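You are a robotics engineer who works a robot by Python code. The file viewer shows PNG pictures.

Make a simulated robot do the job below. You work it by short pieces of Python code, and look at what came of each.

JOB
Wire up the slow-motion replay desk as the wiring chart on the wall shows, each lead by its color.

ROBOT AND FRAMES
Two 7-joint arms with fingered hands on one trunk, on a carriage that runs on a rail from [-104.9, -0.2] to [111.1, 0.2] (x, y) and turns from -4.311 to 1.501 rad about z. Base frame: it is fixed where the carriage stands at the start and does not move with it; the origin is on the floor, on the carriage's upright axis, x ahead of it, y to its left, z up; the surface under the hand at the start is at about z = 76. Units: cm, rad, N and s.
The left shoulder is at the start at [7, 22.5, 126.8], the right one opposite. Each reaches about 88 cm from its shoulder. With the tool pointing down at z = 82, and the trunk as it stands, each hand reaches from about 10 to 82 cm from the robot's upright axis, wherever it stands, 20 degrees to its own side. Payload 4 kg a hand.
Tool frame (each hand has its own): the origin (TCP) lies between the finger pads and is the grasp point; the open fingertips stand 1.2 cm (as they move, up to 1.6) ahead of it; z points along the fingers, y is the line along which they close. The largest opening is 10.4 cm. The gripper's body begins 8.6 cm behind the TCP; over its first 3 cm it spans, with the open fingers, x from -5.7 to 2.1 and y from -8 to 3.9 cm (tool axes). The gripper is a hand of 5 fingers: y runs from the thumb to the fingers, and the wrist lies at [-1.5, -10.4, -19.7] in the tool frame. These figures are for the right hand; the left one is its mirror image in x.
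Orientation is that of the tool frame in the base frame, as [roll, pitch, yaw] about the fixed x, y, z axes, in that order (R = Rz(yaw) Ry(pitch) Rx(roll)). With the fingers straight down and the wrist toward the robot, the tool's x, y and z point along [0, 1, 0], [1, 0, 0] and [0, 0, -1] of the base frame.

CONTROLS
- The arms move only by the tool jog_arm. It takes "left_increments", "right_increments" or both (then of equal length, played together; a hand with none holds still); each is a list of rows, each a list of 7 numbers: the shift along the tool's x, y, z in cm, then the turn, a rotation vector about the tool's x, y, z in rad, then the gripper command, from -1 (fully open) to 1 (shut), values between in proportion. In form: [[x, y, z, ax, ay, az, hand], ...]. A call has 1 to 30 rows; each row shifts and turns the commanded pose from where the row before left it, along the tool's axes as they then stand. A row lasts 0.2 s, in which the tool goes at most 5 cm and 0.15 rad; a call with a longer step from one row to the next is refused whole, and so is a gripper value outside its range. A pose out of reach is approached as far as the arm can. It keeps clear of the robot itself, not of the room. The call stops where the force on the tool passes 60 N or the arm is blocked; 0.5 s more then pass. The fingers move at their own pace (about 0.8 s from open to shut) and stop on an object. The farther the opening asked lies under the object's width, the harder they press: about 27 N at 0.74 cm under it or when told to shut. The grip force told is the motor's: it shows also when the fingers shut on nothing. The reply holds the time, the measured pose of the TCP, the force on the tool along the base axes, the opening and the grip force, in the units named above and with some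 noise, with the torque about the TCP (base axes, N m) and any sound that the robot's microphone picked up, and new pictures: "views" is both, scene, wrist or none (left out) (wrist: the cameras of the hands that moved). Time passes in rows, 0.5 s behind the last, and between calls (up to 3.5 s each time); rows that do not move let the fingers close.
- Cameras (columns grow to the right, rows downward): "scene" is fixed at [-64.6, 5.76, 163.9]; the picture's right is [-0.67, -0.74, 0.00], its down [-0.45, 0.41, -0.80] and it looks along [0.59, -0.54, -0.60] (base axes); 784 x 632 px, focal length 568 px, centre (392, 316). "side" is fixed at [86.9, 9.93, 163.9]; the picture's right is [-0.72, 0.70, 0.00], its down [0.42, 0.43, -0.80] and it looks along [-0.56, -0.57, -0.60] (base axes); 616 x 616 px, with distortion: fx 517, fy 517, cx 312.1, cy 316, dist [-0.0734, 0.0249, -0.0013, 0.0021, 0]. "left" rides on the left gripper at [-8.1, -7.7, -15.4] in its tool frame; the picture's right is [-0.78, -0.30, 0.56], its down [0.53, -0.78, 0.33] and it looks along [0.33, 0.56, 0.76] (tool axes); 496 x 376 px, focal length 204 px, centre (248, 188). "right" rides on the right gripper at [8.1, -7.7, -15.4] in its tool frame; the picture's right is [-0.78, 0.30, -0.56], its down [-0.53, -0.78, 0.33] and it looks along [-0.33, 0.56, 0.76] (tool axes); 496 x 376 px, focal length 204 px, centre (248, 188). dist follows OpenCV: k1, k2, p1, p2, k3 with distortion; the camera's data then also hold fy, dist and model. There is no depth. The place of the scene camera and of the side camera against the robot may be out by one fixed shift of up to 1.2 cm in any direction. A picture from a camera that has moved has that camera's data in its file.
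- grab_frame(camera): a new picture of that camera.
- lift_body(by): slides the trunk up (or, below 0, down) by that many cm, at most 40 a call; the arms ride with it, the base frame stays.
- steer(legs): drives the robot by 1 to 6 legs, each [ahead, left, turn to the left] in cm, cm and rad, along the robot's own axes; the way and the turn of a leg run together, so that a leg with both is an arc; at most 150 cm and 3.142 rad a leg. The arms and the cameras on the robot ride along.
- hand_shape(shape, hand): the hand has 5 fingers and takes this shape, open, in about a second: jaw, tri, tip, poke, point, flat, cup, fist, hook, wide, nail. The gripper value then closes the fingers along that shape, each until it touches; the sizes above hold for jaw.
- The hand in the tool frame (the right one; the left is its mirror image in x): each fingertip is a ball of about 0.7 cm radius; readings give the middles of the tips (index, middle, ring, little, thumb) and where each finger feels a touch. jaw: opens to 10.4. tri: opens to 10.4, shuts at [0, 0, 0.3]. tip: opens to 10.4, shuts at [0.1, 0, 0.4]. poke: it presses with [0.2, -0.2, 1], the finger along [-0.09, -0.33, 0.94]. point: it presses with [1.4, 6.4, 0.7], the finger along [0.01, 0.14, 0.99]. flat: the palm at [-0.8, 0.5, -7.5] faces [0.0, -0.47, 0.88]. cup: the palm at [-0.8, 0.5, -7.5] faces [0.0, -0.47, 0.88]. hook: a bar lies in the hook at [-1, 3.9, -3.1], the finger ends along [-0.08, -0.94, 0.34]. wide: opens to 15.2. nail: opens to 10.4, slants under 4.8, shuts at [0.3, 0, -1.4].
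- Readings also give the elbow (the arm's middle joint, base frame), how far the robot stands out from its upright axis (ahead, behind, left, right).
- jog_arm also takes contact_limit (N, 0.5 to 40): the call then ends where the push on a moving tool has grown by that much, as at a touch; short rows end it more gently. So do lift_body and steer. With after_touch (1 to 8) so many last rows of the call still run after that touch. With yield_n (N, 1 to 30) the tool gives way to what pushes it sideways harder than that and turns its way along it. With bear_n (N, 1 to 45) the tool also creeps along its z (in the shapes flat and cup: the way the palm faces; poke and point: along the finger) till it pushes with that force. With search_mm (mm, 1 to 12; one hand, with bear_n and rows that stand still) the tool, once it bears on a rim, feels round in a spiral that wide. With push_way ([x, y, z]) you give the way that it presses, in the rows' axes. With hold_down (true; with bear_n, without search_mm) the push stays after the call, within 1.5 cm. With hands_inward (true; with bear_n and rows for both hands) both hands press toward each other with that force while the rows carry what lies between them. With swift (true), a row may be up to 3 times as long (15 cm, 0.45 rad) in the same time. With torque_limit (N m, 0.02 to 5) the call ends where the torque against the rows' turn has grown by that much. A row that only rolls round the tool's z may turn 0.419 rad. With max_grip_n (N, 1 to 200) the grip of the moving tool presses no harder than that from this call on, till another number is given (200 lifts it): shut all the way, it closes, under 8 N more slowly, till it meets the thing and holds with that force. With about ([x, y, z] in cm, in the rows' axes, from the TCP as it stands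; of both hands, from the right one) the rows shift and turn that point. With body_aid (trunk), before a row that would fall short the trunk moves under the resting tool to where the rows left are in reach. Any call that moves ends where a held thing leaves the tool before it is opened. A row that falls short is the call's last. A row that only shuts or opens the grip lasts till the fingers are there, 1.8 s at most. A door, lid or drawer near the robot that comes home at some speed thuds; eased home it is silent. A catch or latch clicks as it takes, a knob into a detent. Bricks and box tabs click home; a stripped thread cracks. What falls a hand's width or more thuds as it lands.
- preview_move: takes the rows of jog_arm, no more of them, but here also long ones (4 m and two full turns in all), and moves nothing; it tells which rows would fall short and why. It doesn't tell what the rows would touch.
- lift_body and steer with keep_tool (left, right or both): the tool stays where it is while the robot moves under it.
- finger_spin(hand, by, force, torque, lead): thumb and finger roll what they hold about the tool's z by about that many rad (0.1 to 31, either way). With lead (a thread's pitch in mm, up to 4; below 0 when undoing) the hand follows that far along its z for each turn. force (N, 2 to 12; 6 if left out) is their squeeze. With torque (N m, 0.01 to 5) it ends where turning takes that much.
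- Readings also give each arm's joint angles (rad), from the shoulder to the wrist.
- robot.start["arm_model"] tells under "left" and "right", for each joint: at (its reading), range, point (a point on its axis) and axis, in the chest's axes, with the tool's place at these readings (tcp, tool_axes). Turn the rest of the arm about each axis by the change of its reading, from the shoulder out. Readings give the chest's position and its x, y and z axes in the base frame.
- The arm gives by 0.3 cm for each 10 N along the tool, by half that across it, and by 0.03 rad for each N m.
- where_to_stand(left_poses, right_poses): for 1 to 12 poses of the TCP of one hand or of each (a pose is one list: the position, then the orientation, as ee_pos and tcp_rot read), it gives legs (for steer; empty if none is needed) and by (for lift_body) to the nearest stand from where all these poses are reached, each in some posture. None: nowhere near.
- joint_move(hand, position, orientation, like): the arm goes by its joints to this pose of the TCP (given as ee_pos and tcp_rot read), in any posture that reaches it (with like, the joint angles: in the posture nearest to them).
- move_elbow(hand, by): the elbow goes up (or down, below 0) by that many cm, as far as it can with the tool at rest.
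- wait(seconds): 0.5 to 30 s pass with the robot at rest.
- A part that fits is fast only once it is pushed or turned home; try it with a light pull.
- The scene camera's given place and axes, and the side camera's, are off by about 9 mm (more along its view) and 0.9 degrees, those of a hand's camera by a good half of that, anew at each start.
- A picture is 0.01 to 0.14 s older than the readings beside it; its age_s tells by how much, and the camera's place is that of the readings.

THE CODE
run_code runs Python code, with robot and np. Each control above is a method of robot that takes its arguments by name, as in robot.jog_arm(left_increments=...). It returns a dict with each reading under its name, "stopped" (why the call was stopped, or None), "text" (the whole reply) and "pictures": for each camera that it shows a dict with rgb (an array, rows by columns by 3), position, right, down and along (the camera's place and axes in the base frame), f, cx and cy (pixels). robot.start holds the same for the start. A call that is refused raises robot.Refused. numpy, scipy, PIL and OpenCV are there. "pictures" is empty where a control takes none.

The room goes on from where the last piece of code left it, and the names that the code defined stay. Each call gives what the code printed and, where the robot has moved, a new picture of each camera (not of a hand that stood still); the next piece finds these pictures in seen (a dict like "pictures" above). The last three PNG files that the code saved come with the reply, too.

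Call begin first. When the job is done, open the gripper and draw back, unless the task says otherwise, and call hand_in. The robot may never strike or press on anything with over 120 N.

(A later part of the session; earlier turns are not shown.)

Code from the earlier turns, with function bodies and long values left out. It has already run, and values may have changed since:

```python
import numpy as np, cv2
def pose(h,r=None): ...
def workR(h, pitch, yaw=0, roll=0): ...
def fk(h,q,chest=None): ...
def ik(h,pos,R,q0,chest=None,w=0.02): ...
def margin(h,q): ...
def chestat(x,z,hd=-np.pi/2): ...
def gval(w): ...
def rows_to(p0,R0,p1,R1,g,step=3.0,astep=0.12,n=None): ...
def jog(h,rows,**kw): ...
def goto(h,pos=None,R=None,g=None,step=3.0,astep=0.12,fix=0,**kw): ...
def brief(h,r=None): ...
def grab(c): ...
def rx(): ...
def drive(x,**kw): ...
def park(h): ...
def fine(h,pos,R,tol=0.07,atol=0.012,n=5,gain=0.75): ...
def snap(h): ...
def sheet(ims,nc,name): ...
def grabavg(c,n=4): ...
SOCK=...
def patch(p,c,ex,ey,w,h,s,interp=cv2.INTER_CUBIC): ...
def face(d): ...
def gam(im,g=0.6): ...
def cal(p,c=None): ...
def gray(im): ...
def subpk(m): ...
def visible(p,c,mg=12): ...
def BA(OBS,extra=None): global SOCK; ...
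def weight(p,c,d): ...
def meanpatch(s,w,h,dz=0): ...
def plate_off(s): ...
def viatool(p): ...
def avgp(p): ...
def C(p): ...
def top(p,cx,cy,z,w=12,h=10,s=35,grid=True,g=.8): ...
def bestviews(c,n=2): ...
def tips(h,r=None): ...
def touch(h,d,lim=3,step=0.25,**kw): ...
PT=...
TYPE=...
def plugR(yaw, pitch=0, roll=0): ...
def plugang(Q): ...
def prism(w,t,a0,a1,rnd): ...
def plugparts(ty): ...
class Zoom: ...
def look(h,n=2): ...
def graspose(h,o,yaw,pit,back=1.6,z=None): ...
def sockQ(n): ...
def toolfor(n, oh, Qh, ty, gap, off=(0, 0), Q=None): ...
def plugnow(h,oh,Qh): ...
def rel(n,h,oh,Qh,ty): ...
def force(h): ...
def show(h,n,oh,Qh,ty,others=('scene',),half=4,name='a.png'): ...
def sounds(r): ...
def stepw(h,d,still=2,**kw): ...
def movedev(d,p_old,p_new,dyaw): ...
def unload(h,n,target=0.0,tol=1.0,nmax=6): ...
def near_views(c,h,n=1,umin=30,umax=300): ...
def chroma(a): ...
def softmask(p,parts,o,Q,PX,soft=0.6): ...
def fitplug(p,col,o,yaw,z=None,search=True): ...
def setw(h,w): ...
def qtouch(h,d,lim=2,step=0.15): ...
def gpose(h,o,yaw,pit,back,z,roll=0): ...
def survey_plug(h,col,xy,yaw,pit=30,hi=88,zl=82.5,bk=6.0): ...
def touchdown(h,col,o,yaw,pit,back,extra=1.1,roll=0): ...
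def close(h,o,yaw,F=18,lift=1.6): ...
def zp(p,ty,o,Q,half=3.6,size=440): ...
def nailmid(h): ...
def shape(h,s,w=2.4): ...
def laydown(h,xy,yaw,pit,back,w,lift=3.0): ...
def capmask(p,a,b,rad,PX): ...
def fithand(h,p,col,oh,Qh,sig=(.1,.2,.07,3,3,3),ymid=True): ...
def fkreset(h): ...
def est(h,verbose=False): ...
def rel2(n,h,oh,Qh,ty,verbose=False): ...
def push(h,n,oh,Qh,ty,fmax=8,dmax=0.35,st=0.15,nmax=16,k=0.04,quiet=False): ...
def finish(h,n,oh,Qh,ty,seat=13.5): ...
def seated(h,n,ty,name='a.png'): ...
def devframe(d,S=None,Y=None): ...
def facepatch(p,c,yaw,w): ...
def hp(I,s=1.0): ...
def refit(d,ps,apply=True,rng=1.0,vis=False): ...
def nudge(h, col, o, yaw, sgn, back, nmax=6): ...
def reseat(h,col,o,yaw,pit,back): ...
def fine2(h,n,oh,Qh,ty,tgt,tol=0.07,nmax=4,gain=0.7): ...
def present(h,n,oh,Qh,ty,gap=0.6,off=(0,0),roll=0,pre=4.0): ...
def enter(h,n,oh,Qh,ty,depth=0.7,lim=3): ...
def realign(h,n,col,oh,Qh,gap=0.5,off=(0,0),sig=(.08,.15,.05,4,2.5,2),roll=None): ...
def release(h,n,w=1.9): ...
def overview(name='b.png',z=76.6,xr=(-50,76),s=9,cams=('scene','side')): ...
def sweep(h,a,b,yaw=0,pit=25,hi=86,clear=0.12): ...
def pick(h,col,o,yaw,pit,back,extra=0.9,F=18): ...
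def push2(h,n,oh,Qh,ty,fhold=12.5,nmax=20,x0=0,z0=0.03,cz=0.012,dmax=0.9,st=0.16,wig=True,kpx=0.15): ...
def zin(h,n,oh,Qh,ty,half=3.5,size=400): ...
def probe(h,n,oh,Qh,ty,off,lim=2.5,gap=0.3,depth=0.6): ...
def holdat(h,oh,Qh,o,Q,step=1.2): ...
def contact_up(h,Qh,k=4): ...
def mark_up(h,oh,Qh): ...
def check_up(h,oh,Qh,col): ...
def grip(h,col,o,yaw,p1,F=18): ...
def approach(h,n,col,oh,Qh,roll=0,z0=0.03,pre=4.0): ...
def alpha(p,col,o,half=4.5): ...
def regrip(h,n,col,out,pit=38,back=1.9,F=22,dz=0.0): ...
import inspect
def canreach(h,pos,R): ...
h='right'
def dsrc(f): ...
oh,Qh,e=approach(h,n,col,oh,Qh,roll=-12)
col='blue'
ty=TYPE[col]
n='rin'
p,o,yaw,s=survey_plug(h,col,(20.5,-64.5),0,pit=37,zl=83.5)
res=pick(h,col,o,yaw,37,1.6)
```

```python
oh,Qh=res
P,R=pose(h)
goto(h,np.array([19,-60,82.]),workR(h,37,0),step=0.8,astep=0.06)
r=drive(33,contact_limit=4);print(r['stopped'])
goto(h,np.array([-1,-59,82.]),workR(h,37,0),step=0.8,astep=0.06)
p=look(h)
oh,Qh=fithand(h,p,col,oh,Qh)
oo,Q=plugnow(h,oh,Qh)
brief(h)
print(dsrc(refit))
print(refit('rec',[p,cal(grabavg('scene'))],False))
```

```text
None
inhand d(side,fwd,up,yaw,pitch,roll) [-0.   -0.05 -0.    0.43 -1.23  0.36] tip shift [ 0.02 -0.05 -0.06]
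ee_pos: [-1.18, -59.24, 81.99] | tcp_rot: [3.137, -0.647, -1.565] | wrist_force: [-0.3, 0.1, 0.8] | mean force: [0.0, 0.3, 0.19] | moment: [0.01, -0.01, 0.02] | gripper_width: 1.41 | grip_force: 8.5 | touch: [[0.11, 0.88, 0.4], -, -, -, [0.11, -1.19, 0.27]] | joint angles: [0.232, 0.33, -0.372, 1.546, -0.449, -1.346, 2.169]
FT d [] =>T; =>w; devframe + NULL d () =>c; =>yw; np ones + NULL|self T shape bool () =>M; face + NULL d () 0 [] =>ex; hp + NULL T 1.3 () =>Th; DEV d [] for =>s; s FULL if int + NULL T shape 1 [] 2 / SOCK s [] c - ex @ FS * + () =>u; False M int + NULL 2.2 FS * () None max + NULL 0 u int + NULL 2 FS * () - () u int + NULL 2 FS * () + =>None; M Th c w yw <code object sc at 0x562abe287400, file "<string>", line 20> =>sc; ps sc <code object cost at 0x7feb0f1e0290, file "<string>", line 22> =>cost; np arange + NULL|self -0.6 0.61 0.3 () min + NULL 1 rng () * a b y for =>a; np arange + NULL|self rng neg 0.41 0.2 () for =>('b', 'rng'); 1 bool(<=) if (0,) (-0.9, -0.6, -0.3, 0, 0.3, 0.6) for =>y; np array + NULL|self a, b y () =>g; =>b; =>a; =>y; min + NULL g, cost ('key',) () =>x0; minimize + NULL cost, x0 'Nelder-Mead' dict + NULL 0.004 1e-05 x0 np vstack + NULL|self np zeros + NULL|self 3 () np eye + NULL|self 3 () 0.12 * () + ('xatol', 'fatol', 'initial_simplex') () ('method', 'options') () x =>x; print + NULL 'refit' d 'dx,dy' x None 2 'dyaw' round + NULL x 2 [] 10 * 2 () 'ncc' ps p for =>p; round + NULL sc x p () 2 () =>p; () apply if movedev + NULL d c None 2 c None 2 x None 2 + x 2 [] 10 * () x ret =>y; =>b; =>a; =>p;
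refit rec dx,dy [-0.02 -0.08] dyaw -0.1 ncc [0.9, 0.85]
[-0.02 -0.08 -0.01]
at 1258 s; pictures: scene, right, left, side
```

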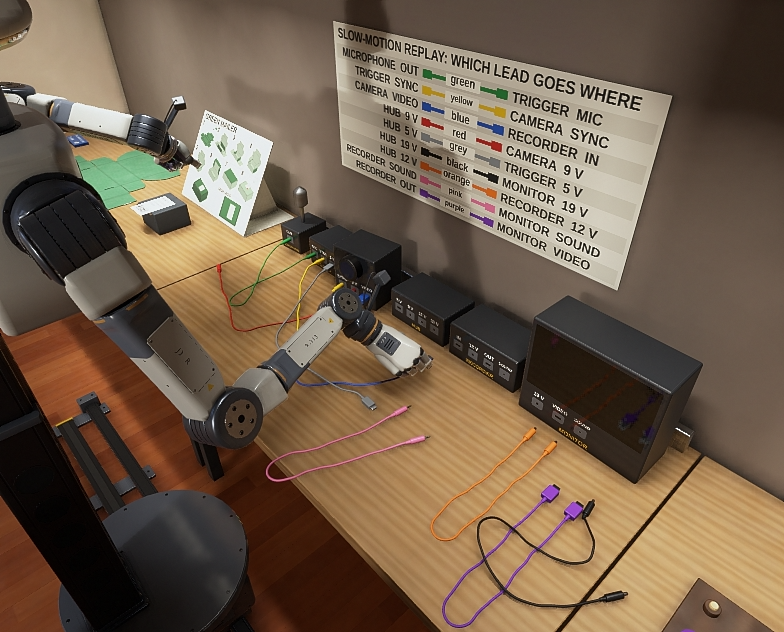

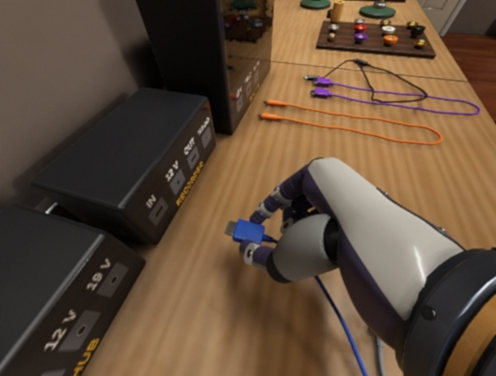

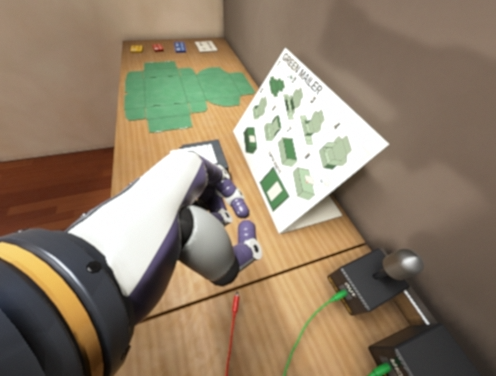

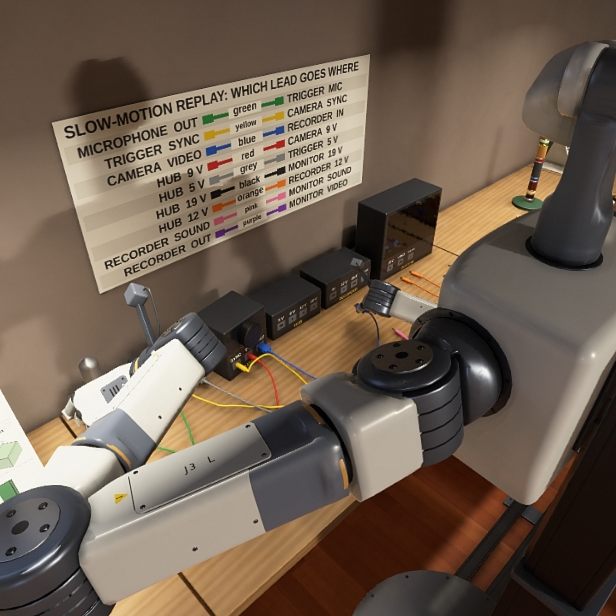

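```python
oh,Qh,e=approach(h,n,col,oh,Qh,roll=0)
print(e);brief(h)
```

```text
presented [ 0.01 -0.88  0.09] [ 0.2  -0.11 -0.18] q [0.447, 0.239, -0.407, 1.171, -0.513, -1.187, 2.271] [[0.04, 0.84, 0.38], None, None, None, [0.17, -1.23, 0.29]]
inhand d(side,fwd,up,yaw,pitch,roll) [-0.02  0.14  0.   -1.1  -0.33  0.18] tip shift [-0.07  0.14 -0.01]
realigned [-0.03 -0.51 -0.03] [0.07 0.37 0.26]
inhand d(side,fwd,up,yaw,pitch,roll) [-0.02 -0.1   0.    0.53 -0.5   0.2 ] tip shift [-0.   -0.1  -0.02]
again [ 0.04 -0.37  0.04]
enter [ 0.04 -0.37  0.03] -> [ 0.02 -0.01  0.08] F [-0.58 -1.86 -0.42] True []
[ 0.02 -0.01  0.08]
ee_pos: [-1.17, -67.65, 80.39] | tcp_rot: [3.124, -0.709, -1.561] | wrist_force: [-1.0, 1.1, -1.2] | mean force: [-0.72, 1.85, -0.29] | moment: [0.02, 0.0, -0.01] | gripper_width: 1.32 | grip_force: 7.8 | touch: [[0.05, 0.87, 0.5], -, -, -, [0.09, -1.23, 0.28]] | joint angles: [0.463, 0.236, -0.405, 1.14, -0.517, -1.15, 2.272]
at 1269 s; pictures: scene, right, side, a.png
```

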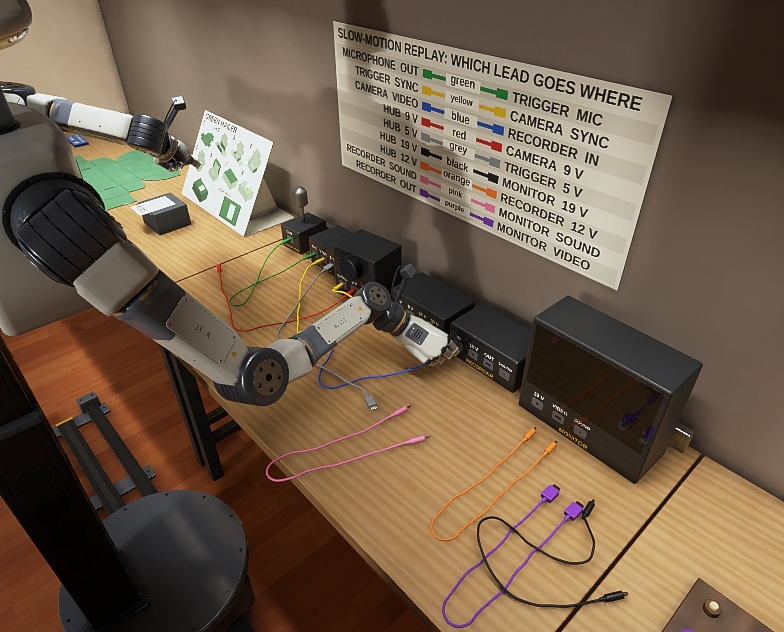

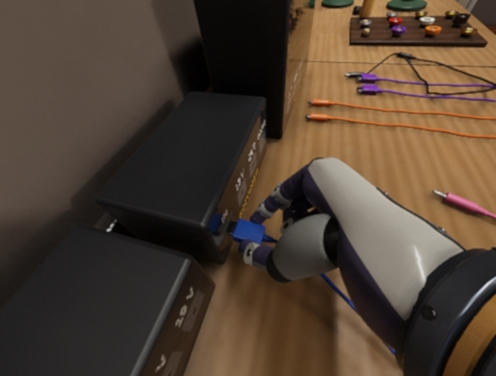

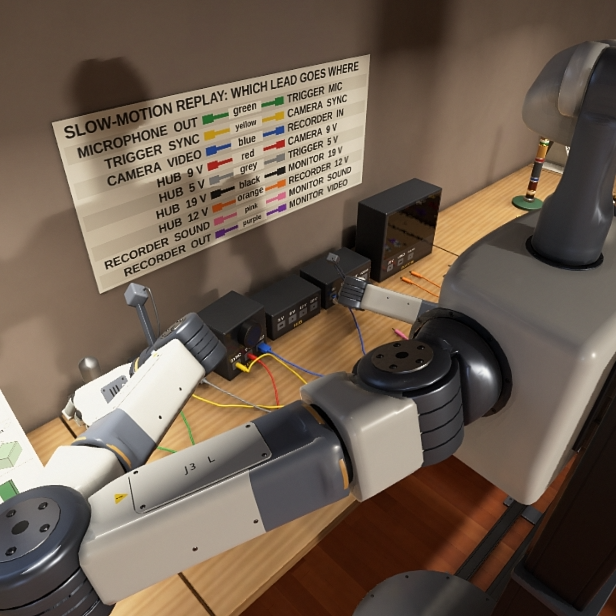

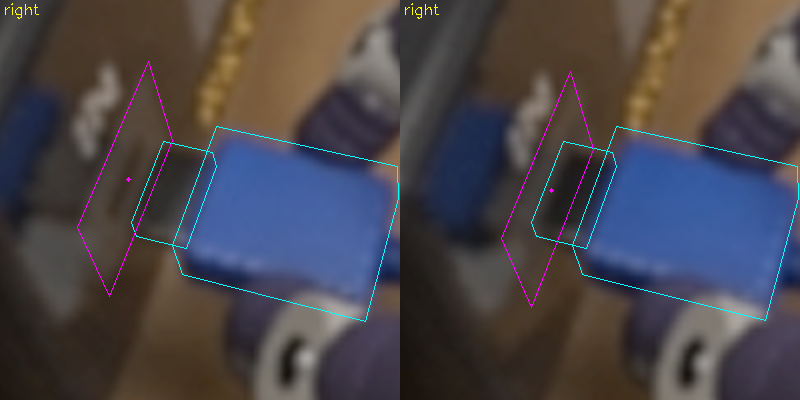

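```python
print(dsrc(probe));print(dsrc(enter))
for off in [(0,-0.12),(0,0.22),(0.17,0.03),(-0.17,0.03)]:
    e=probe(h,n,oh,Qh,ty,off)
    print(off,e)
    e=rel2(n,h,oh,Qh,ty)
    if e[1]>0.22: break
sheet([zin(h,n,oh,Qh,ty,3,500)],1,'a.png')
```

```text
sockQ + NULL n () =>Qs; rel2 + NULL n, h oh, Qh ty () =>e; e 1 [] gap neg 0.1 + bool(>) if stepw + NULL h, Qs None None 1 [] gap neg e 1 [] - * 0 () fine2 + NULL h, n oh, Qh ty, off 0 [] gap neg off 1 [] 0.06 4 0.8 ('tol', 'nmax', 'gain') () =>e0; qtouch + NULL h, Qs None None 1 [] depth, e0 1 [] - * lim 0.12 () =>r; upd + NULL robot wait + NULL|self 0.5 ('seconds',) () () rel2 + NULL n, h oh, Qh ty () =>('e', 'Qs'); T force + NULL h () @ =>F; print + NULL 'probe' off 'from' e0 'to' e 'F' F bool + NULL r 'stopped' [] () sounds + NULL r () () e, F ret
sockQ + NULL n () =>Qs; rel2 + NULL n, h oh, Qh ty () =>e0; qtouch + NULL h, Qs None None 1 [] depth, e0 1 [] - * lim 0.15 () =>r; upd + NULL robot wait + NULL|self 0.5 ('seconds',) () () rel2 + NULL n, h oh, Qh ty () =>e; print + NULL 'enter' e0 '->' e 'F' Qs T force + NULL h () @ bool + NULL r 'stopped' [] () sounds + NULL r () () e ret
probe (0, -0.12) from [-0.01 -0.32 -0.12] to [-0.06  0.12 -0.04] F [-0.47 -1.63 -0.25] True []
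(0, -0.12) (array([-0.06,  0.12, -0.04]), array([-0.47, -1.63, -0.25]))
probe (0, 0.22) from [-0.03 -0.32  0.29] to [ 0.02 -0.04  0.28] F [ 0.54 -1.    0.63] True []
(0, 0.22) (array([ 0.02, -0.04,  0.28]), array([ 0.54, -1.  ,  0.63]))
probe (0.17, 0.03) from [ 0.11 -0.3   0.02] to [0.21 0.04 0.2 ] F [ 0.06 -1.56 -0.18] True []
(0.17, 0.03) (array([0.21, 0.04, 0.2 ]), array([ 0.06, -1.56, -0.18]))
probe (-0.17, 0.03) from [-0.17 -0.3  -0.03] to [-0.17  0.03 -0.12] F [-0.17 -0.6  -0.2 ] True []
(-0.17, 0.03) (array([-0.17,  0.03, -0.12]), array([-0.17, -0.6 , -0.2 ]))
at 1286 s; pictures: scene, side, a.png
```

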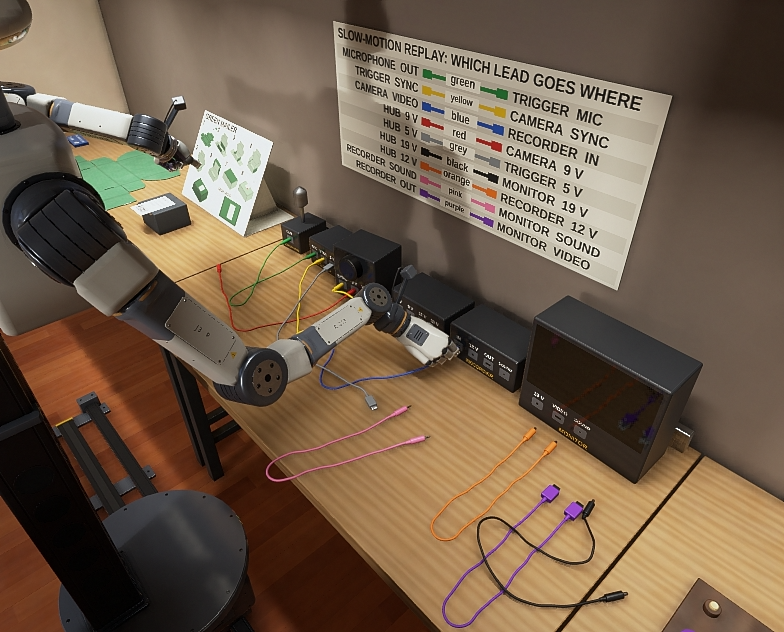

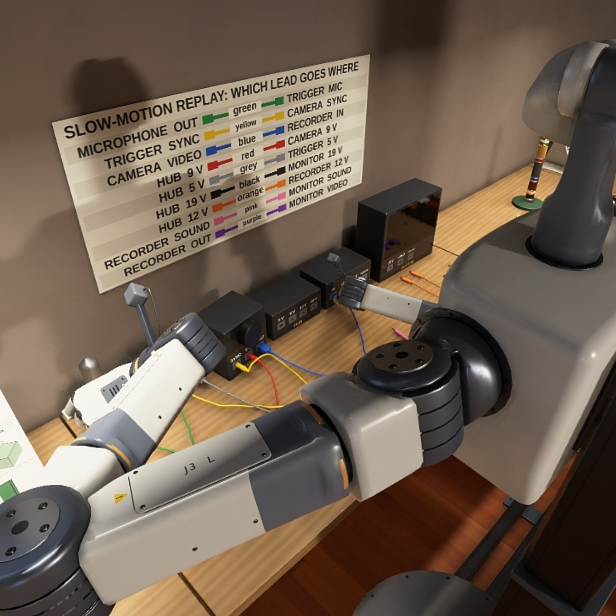

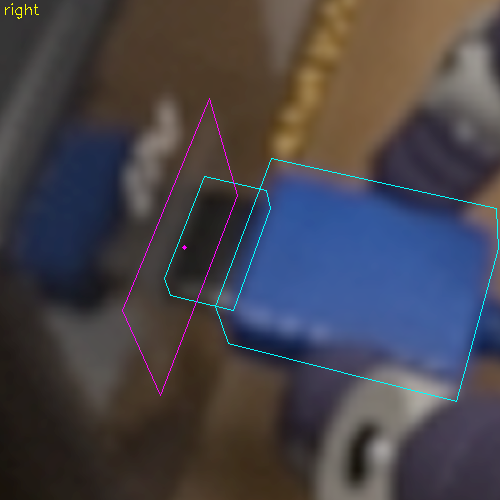

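```python
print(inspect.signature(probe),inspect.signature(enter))
for off in [(0,-0.28),(0,-0.42),(0,-0.15)]:
    e,F=probe(h,n,oh,Qh,ty,off)
    if e[1]>0.22: break
sheet([zin(h,n,oh,Qh,ty,3,500)],1,'a.png')
```

```text
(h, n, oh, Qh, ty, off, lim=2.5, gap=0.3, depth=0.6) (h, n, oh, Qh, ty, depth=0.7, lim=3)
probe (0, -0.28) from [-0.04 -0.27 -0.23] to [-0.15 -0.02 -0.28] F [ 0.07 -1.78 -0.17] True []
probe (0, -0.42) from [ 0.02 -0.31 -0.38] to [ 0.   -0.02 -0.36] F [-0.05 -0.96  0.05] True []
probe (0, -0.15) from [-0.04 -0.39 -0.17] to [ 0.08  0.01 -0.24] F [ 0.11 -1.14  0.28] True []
at 1298 s; pictures: scene, side, a.png
```

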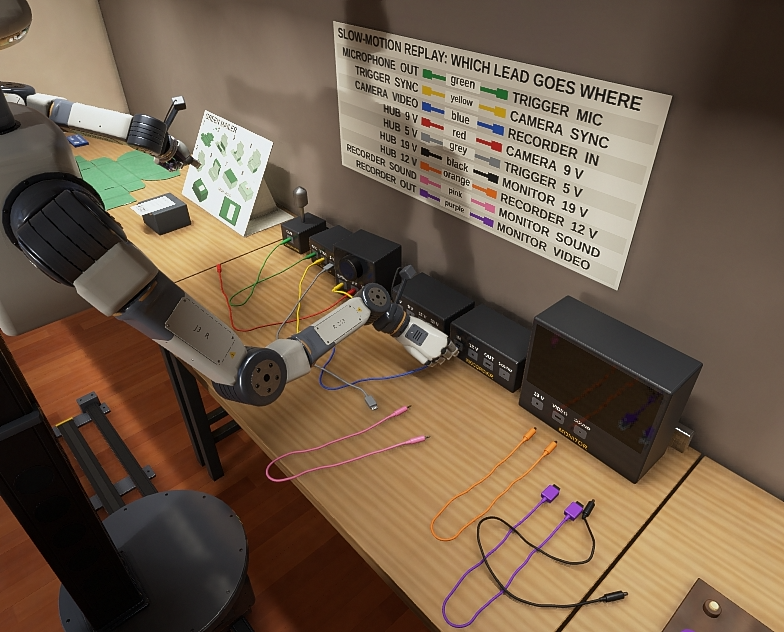

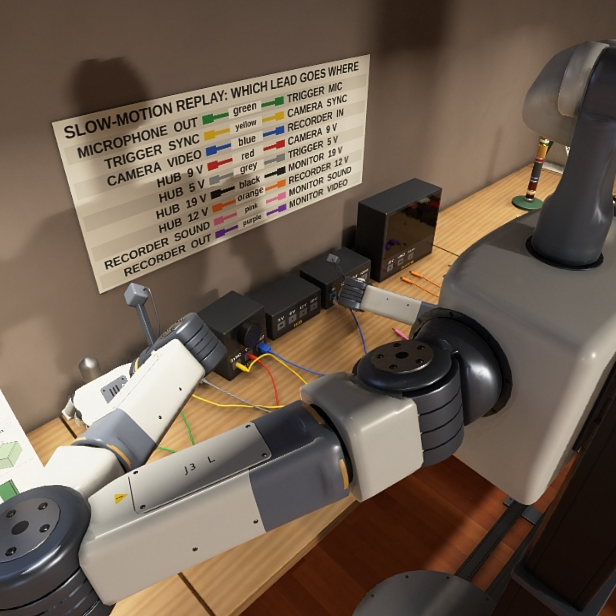

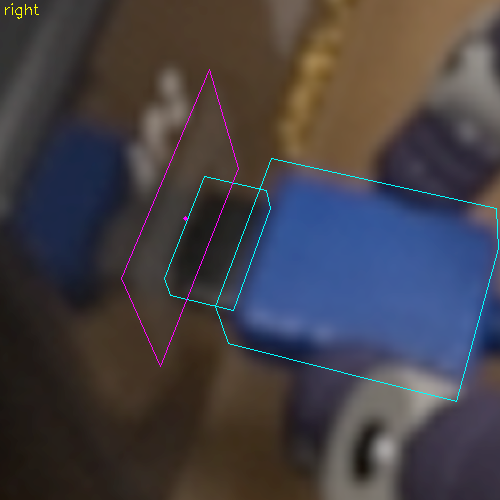

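```python
fine2(h,n,oh,Qh,ty,(0,-0.4,0))
stepw(h,(0,2.2,0))
p=look(h,6)
oo,Q=plugnow(h,oh,Qh)
z1=Zoom(p,SOCK[n]+np.array([0,2.2,0]),4.0,800)
print(dsrc(Zoom.sock)); print(dsrc(fithand))
import cv2
def enh(im,g=0.55):
    a=np.asarray(im).astype(float)/255
    return (np.clip(a,0,1)**g*255).astype(np.uint8)
a=enh(Zoom(p,SOCK[n]+np.array([0,2.2,0]),4.0,700).im)
b=enh(Zoom(p,SOCK[n]+np.array([0,2.2,0]),4.0,700).plug(ty,oo,Q).sock(n).im)
sheet([a,b],2,'a.png')
```

```text
face + NULL DOF n [] () =>('ex', 'ey'); SOCK n [] =>('c', 's'); hull + NULL|self np array + NULL|self (-1, 1) a b for =>a; (-1, 1) for =>('b', 'c'); a 1.4 * ex * + b 1.2 * ey * + =>b; =>a; () col () s dot + NULL|self c, col () ret =>b; =>a;
TYPE col [] =>ty; plugnow + NULL h, oh Qh () =>o; =>Q; pose + NULL h () =>t; =>R; np array + NULL|self ST 'r' [] h '_fingertips' + [] () =>ft; alpha + NULL p col o Q None None 1 [] 1.0 * - 3.6 () =>PX; =>A; plugparts + NULL ty () =>('pp', 'col'); ('grey', 'black') if pp pp 0 [] pp 2 [] =>parts; t R ft 4 [] @ + t R ft 0 [] @ + =>('ix', 'th'); SHAPE h [] 'tip' bool(==) if capmask + NULL p th R (0, 0, 0.15) @ + th R (0, -0.5, -3) @ + 1.0 PX () capmask + NULL p th R (0, -1, -3) @ + th R (0, -2, -7) @ + 1.6 PX () | =>occ; R (0, 1.8, -2.5) @ =>dI; capmask + NULL p th, th R (0, -3, -0.5) @ + 0.9 PX () capmask + NULL p th R SGN h [] neg 0.6 * -2.8 -4 @ + th R (0, -2, -8) @ + 1.6 PX () | =>occ; R (0, 3, -0.6) @ =>dI; col ('grey', 'black', 'purple') if occ capmask + NULL p ix, ix dI + 0.8 PX () softmask + NULL p parts o Q PX () 0.5 < & |= =>occ; occ PX proj + NULL p o Q None None 1 [] PT ty [] 'L' [] 0.3 + * - () 0 [] - proj + NULL p o () 0 [] proj + NULL p o Q None None 1 [] - () 0 [] - @ 0 < |= =>occ; PX occ [] A occ [] =>PX; =>A; np array + NULL|self sig float () =>sig; o Q None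 None 1 [] 1.7 * - =>piv; Q o piv sig <code object mk at 0x562abef793f0, file "<string>", line 16> =>mk; ft 0 [] 1 [] ft 4 [] 1 [] + 2 / 0.04 + =>ym; A PX R mk p parts t ym ymid <code object f at 0x7feb10a3b2f0, file "<string>", line 20> =>f; least_squares + NULL f np zeros + NULL|self 6 () None 1.0 30 ('diff_step', 'x_scale', 'max_nfev') () =>s; mk s x () =>o2; =>Q2; print + NULL 'inhand d(side,fwd,up,yaw,pitch,roll)' s x sig * round + NULL|self 2 () 'tip shift' Q T o2 Q2 None None 1 [] PT ty [] 'pl' [] * + o - Q None None 1 [] PT ty [] 'pl' [] * - @ () R T o2 t - @ R T Q2 @ ret
at 1301 s; pictures: scene, right, side, a.png
```

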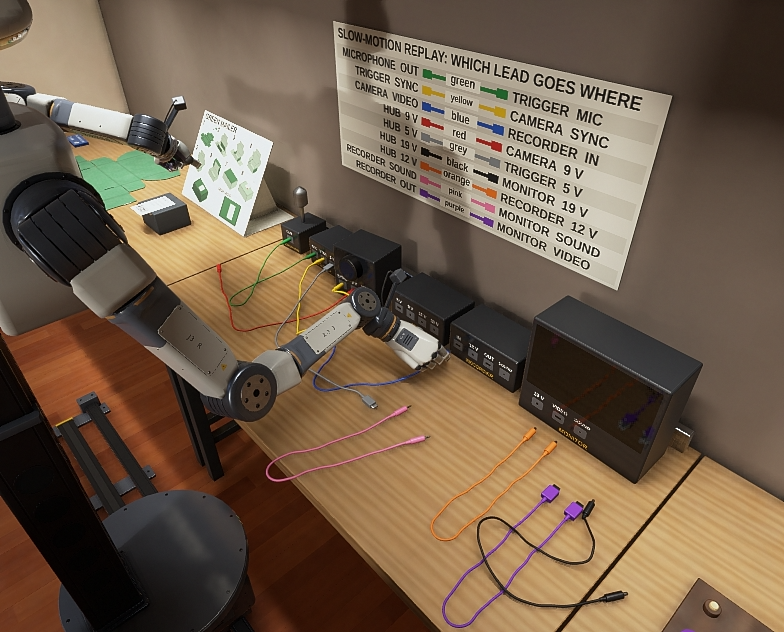

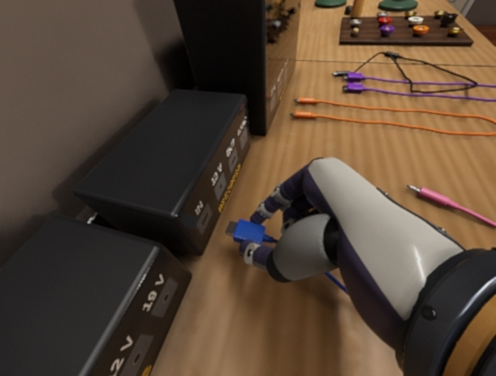

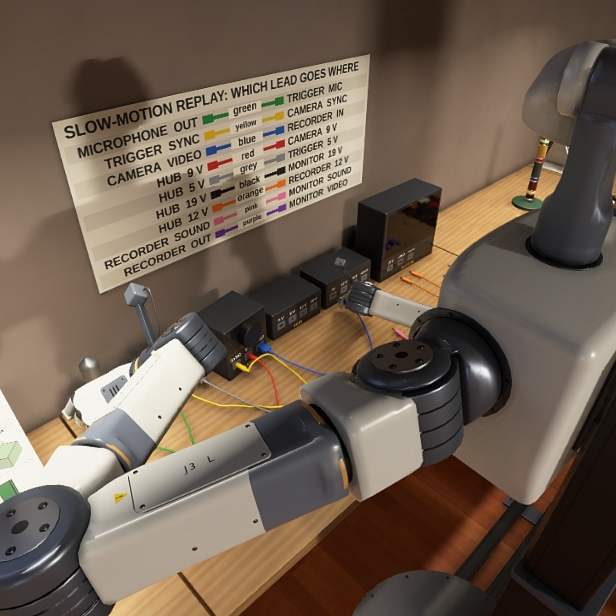

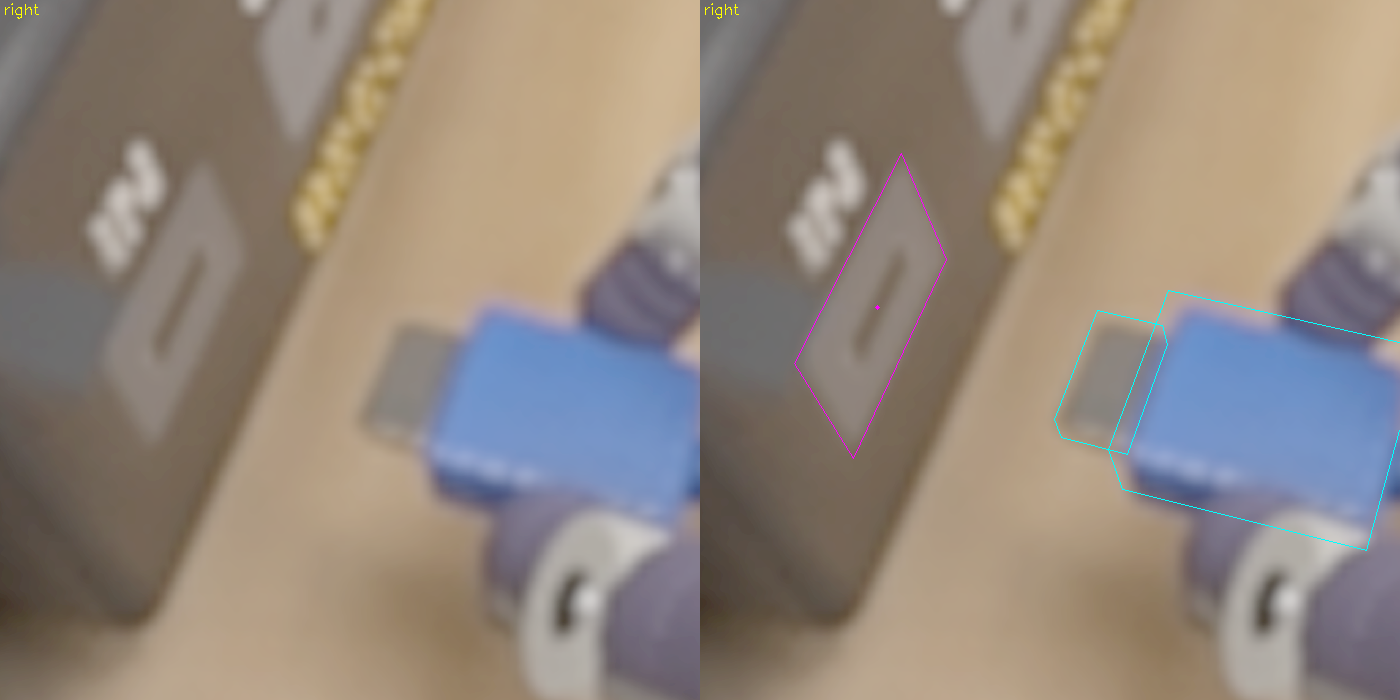

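```python
stepw(h,(0,-1.9,0))
for off in [(-0.12,-0.02),(-0.1,0.15),(0.1,-0.02),(0.1,0.45)]:
    e,F=probe(h,n,oh,Qh,ty,off,lim=4)
    if e[1]>0.25: break
sheet([zin(h,n,oh,Qh,ty,3,500)],1,'a.png')
```

```text
probe (-0.12, -0.02) from [-0.13 -0.35 -0.01] to [-0.22  0.33 -0.25] F [ 0.38 -3.83 -0.01] False []
at 1305 s; pictures: scene, right, side, a.png
```

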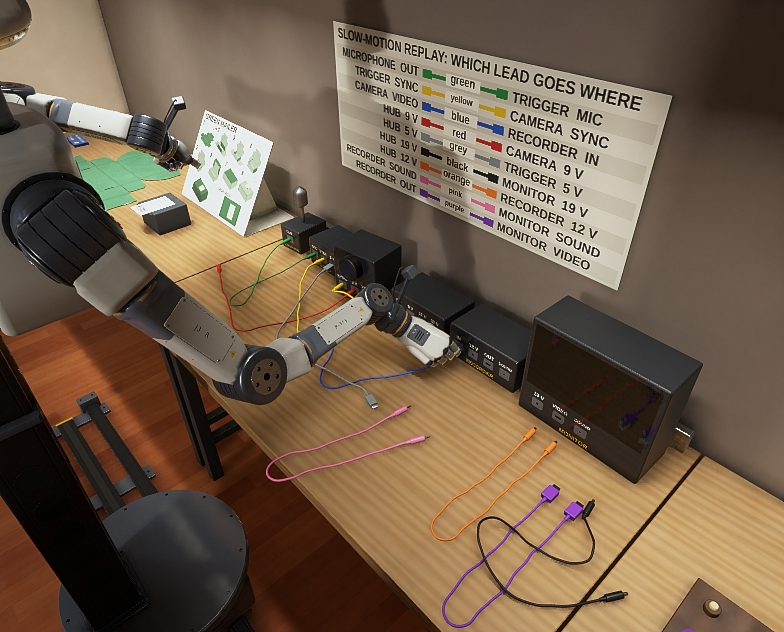

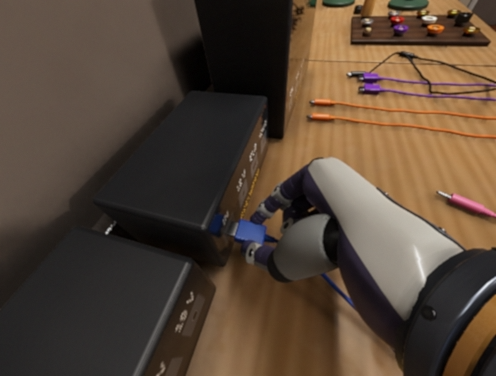

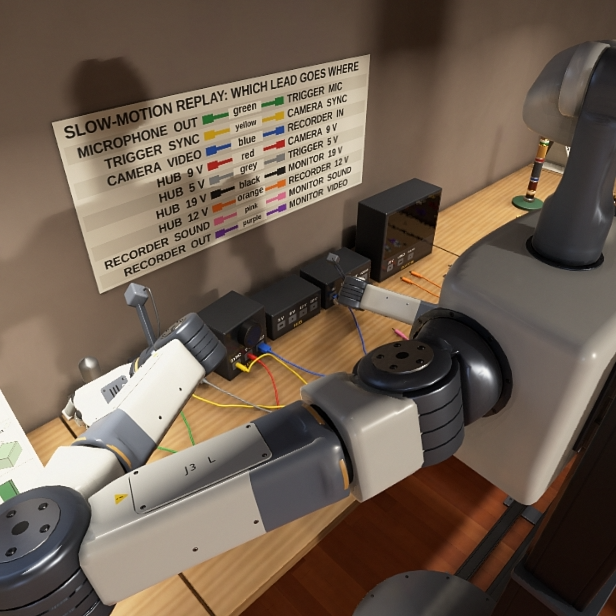

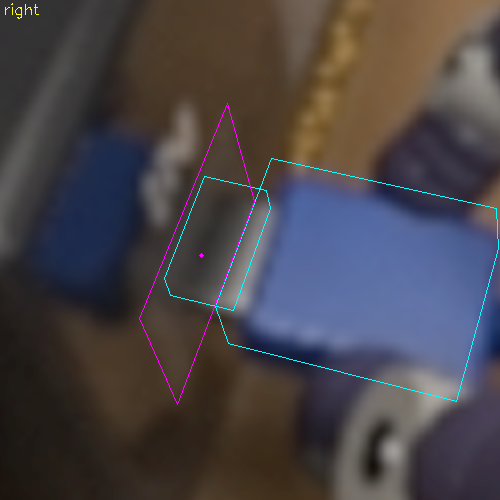

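```python
p=look(h,6)
pc=cal(grabavg('scene'));ps=cal(grabavg('side'))
oo,Q=plugnow(h,oh,Qh)
a=enh(Zoom(p,SOCK[n]+np.array([0,1.2,0]),3.5,700).im)
b=enh(Zoom(ps,SOCK[n]+np.array([0,1.2,0]),5,700).plug(ty,oo,Q).sock(n).im)
sheet([a,b],2,'a.png')
o2,Q2=fithand(h,p,col,oh,Qh,sig=(0.1,0.3,0.1,3,15,3))
brief(h)
```

```text
inhand d(side,fwd,up,yaw,pitch,roll) [ -0.08   0.03   0.08   0.14 -23.26   0.1 ] tip shift [-0.07 -0.17 -0.91]
ee_pos: [-1.41, -67.93, 80.22] | tcp_rot: [3.126, -0.71, -1.562] | wrist_force: [1.2, 4.8, 0.0] | mean force: [0.25, 3.63, 0.06] | moment: [0.02, 0.0, 0.07] | gripper_width: 1.23 | grip_force: 17.7 | touch: [[-0.05, 0.87, 0.51], -, -, -, [0.0, -1.2, 0.27]] | joint angles: [0.463, 0.213, -0.367, 1.115, -0.545, -1.122, 2.255]
at 1306 s; pictures: scene, side, a.png
```

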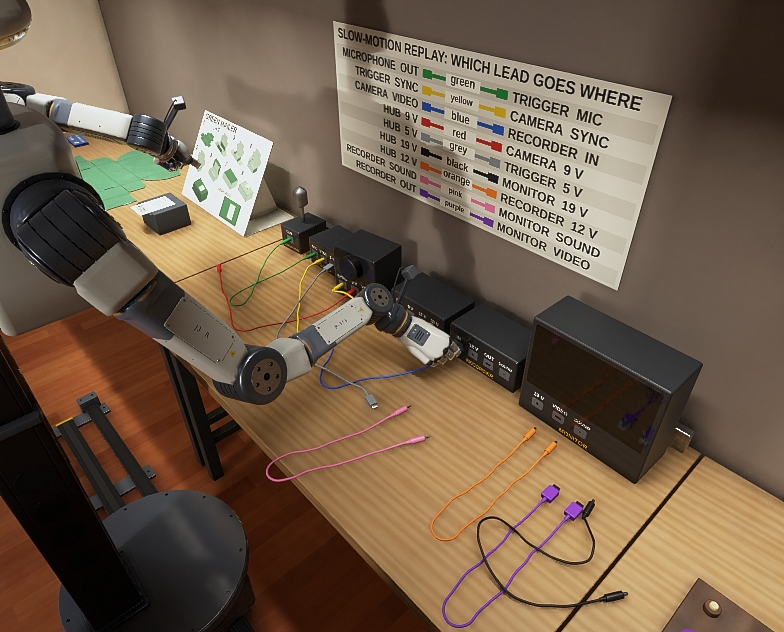

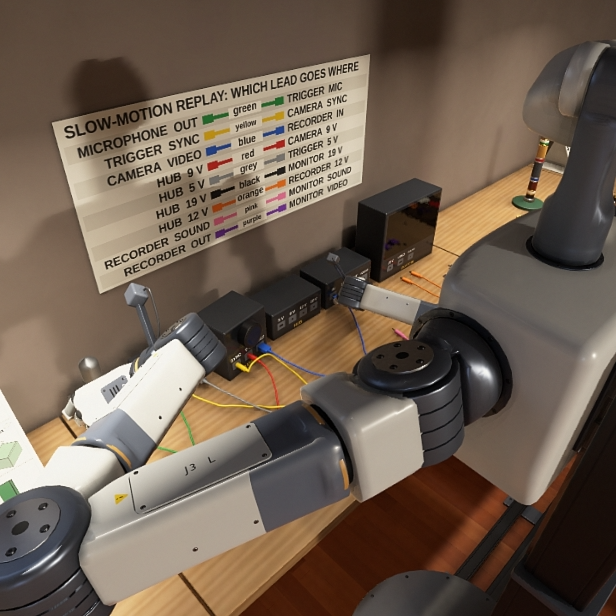

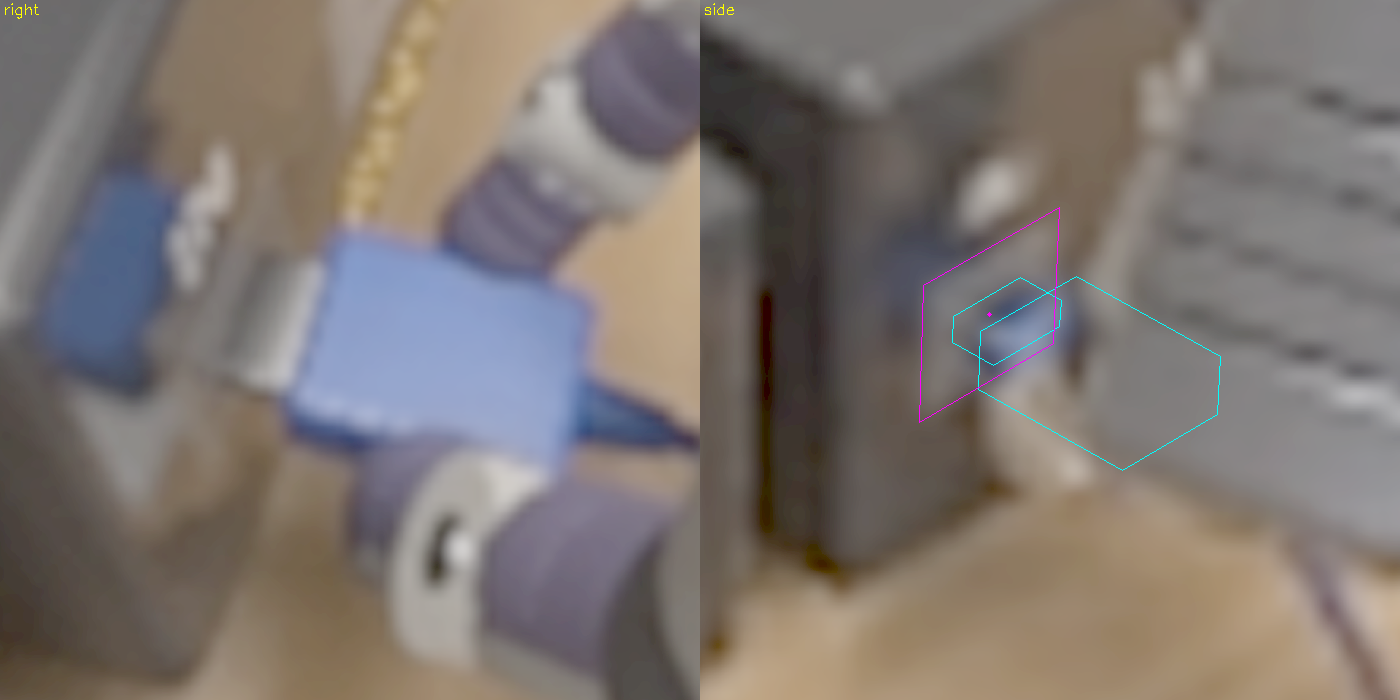

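```python
Qs=sockQ(n)
ims=[]
for d in [(0.15,0,0),(0.15,0,0),(0.15,0,0),(-0.15,0,0),(-0.15,0,0),(-0.15,0,0),(-0.15,0,0),(0.25,0,0)]:
    stepw(h,Qs@np.array(d),3)
    print(rel2(n,h,oh,Qh,ty),Qs.T@force(h))
p=look(h,4)
sheet([enh(Zoom(p,SOCK[n]+np.array([0,1.2,0]),3.5,500).im)],1,'a.png')
print(Qs)
```

```text
[-0.16  0.3  -0.19] [ 0.14 -5.17  0.43]
[-0.07  0.25 -0.22] [-0.76 -5.29  0.03]
[ 0.03  0.28 -0.1 ] [-1.33 -5.81 -0.19]
[-0.03  0.37 -0.08] [-0.2  -5.27  0.24]
[-0.09  0.37 -0.07] [-0.08 -5.2   0.21]
[-0.17  0.37 -0.16] [ 1.31 -5.22  0.22]
[-0.29  0.33 -0.11] [ 1.15 -4.79  0.28]
[-0.22  0.33 -0.15] [ 0.65 -4.64  0.35]
[[ 1.  0.  0.]
 [ 0. -1.  0.]
 [ 0.  0.  1.]]
at 1314 s; pictures: scene, side, a.png
```

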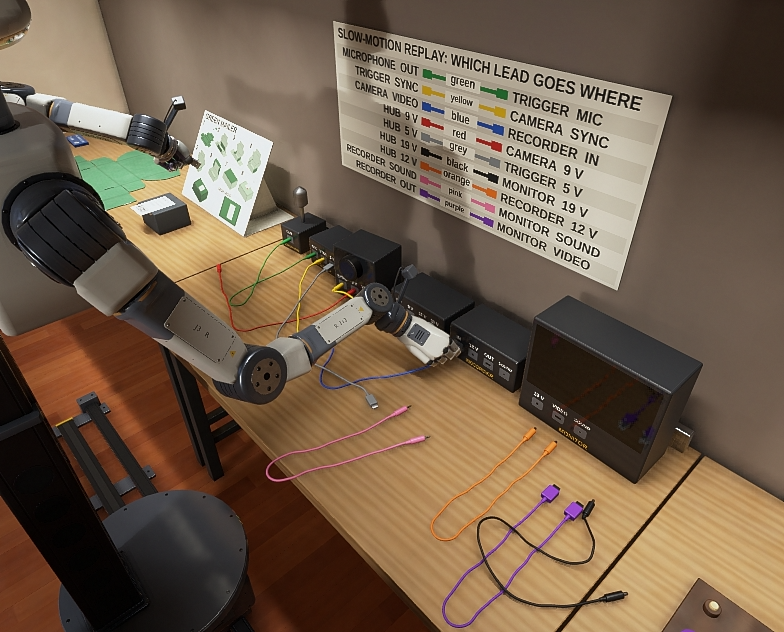

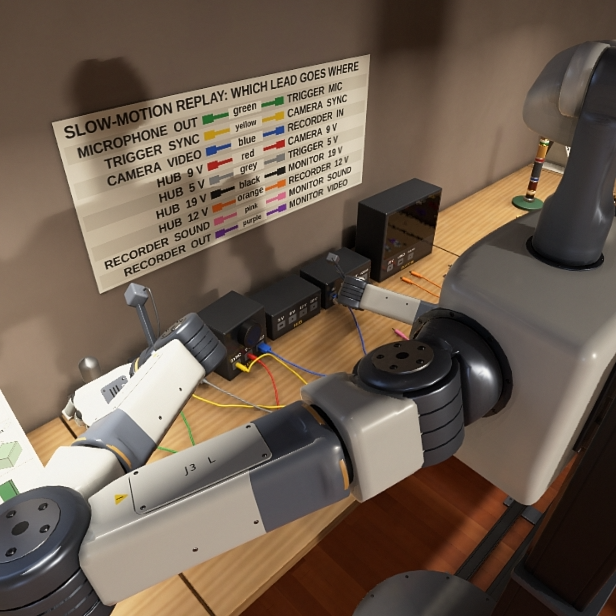

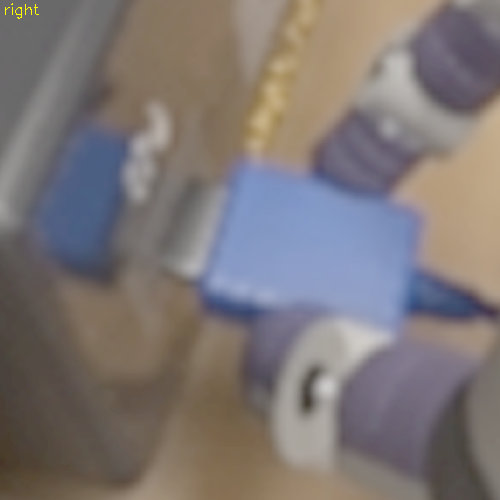

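```python
r=qtouch(h,(0,1.2,0),5,0.2);print(r['stopped'],sounds(r))
P,R=pose(h)
goto(h,P+np.array([0,5,0]),R,step=0.8)
p=look(h,4);oo,Q=plugnow(h,oh,Qh)
a=zp(p,ty,oo,Q,size=400)
goto(h,np.array([-1,-62,78.6]),workR(h,37,0),step=0.6,astep=0.05)
r=qtouch(h,(0,0,-2.2),3,0.12);print(r['stopped'],tips(h)[[0,4]])
p=look(h,4);oo,Q=plugnow(h,oh,Qh)
b=zp(p,ty,oo,Q,size=400)
setw(h,3.0)
p=look(h,4)
o,yaw,s=fitplug(p,col,oo[:2],0)
print(o,yaw,s,oo)
sheet([a,b,zp(p,ty,o,plugR(yaw),size=400)],3,'a.png')
```

```text
None []
stopped in row 15 (right hand): the force on the tool changed by as much as was asked; the commanded pose now lies on the row's line, as far along as the tool got [[ -2.41 -62.11  76.88]
 [  0.65 -62.14  77.13]]
[ -1.47 -64.99  76.45] -19.678529784461315 0.983608904523755 [ -0.95 -63.93  76.46]
at 1325 s; pictures: scene, right, side, a.png
```

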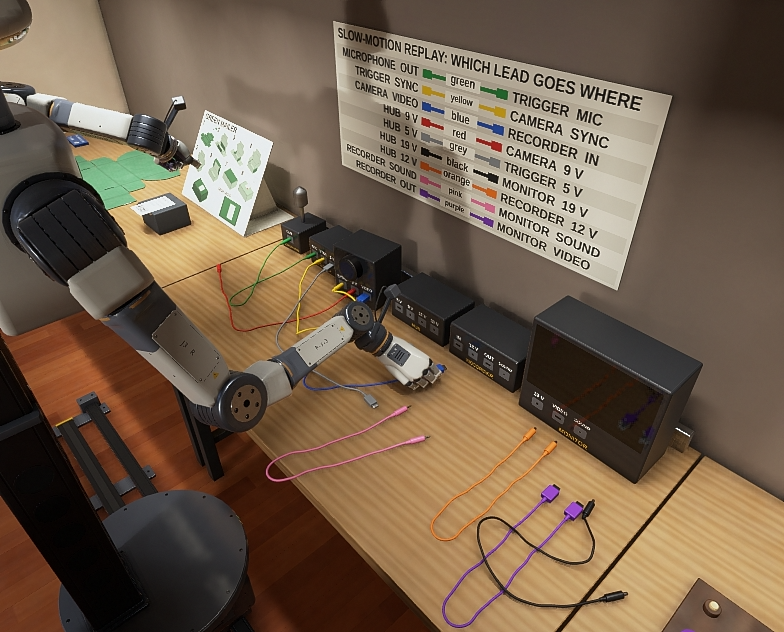

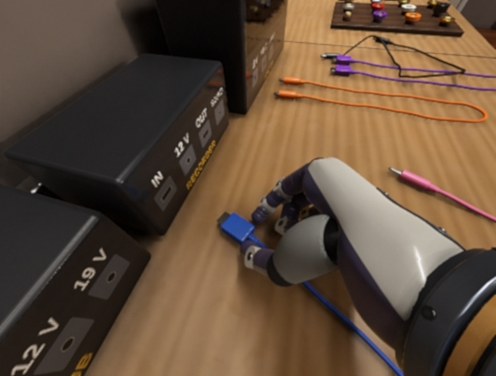

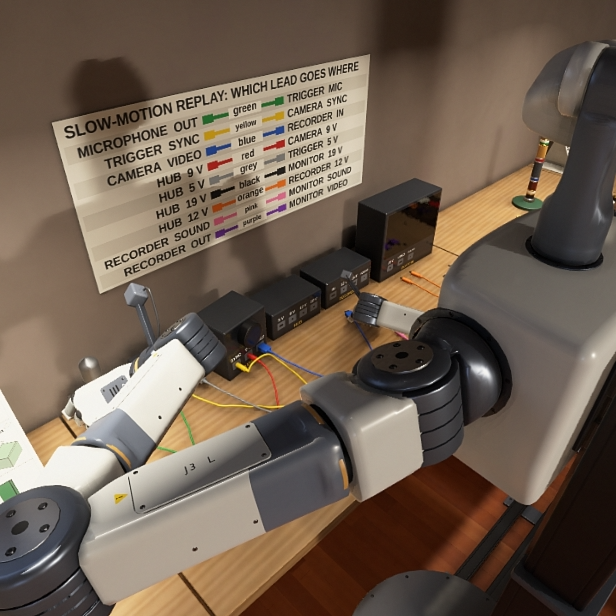

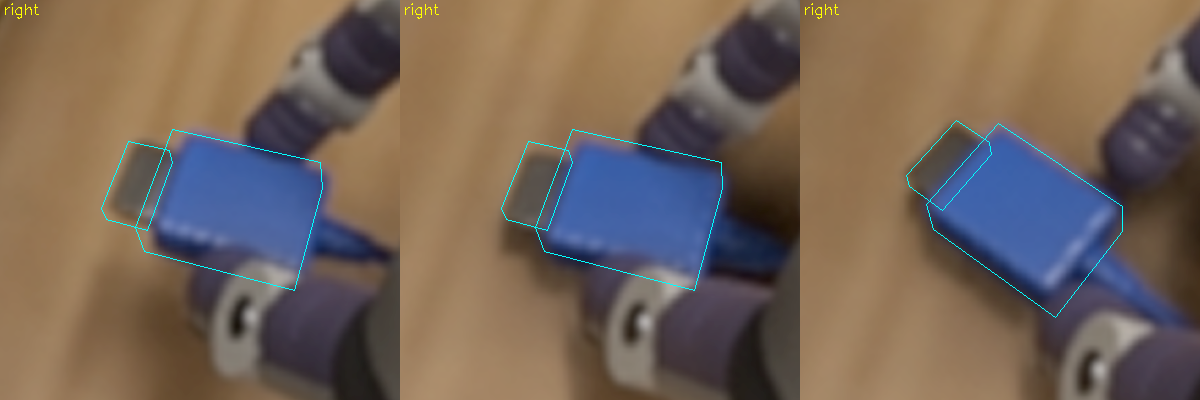

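```python
print(dsrc(close))
print(dsrc(gpose))
stepw(h,(0,0,2.5))
p,o,yaw,s=survey_plug(h,col,o[:2],yaw,pit=37,zl=82,hi=83,bk=4.5)
p1=touchdown(h,col,o,yaw,37,1.7)
o,yaw,s=fitplug(p1,col,o[:2],yaw)
print(o,yaw,s,((tips(h)[[0,4]]-o)@plugR(yaw)).round(2))
sheet([zp(p1,ty,o,plugR(yaw),size=500)],1,'a.png')
```

```text
pose + NULL h () 1 [] T np array + NULL|self (0, 0, -1.0) () @ v for =>v; float + NULL v () =>down; =>v; jog + NULL h 0 0 0 0 0 0 G h [] 2 * 3 down ('bear_n', 'push_way') () jog + NULL h (0, 0, 0, 0, 0, 0, 1.0) 3 * 3 down 5 ('bear_n', 'push_way', 'max_grip_n') () =>r; print + NULL 'shut w' r, h '_gripper_width' + [] r, h '_grip_force' + [] r get + NULL|self h '_touch' + () () look + NULL h () =>p0; pose + NULL h () =>('t0', 'R0'); R0 T o, t0 - @ =>('oh', 'R0'); T plugR + NULL yaw () @ =>Qh; goto + NULL h, t0 0 0 lift + R0 0.8 ('step',) () =>r; r 'stopped' [] if oh, Qh p0 look + NULL h () ret 10 14 F for =>f; jog + NULL h (0, 0, 0, 0, 0, 0, 1.0) 3 * f ('max_grip_n',) () =>r; r 'stopped' [] if look + NULL h () =>p1; ST 'r' [] =>r; print + NULL 'held w' r, h '_gripper_width' + [] r, h '_grip_force' + [] r get + NULL|self h '_touch' + () r, h '_fingertips' + [] 0 [] r, h '_fingertips' + [] 4 [] () oh, Qh p0, p1 ret =>v;
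workR + NULL h, pit yaw, roll () =>R; np array + NULL|self o float () plugR + NULL yaw () None None 1 [] back * - =>('c', 'z'); c 2 =>None; c, R nailmid + NULL h () @ - R ret
fit [ -1.54 -65.06  76.45] -22.3 0.97
touch True None tips rel [[-2.07, -1.78, 0.38], [2.53, -1.87, 0.44]] z [76.83 76.89] q [0.503, 0.091, -0.356, 0.976, -0.642, -1.424, 2.531]
[ -1.54 -65.03  76.45] -21.255188573256973 0.9852259251343572 [[-2.03 -1.76  0.4 ]
 [ 2.57 -1.76  0.46]]
at 1334 s; pictures: scene, right, side, a.png
```

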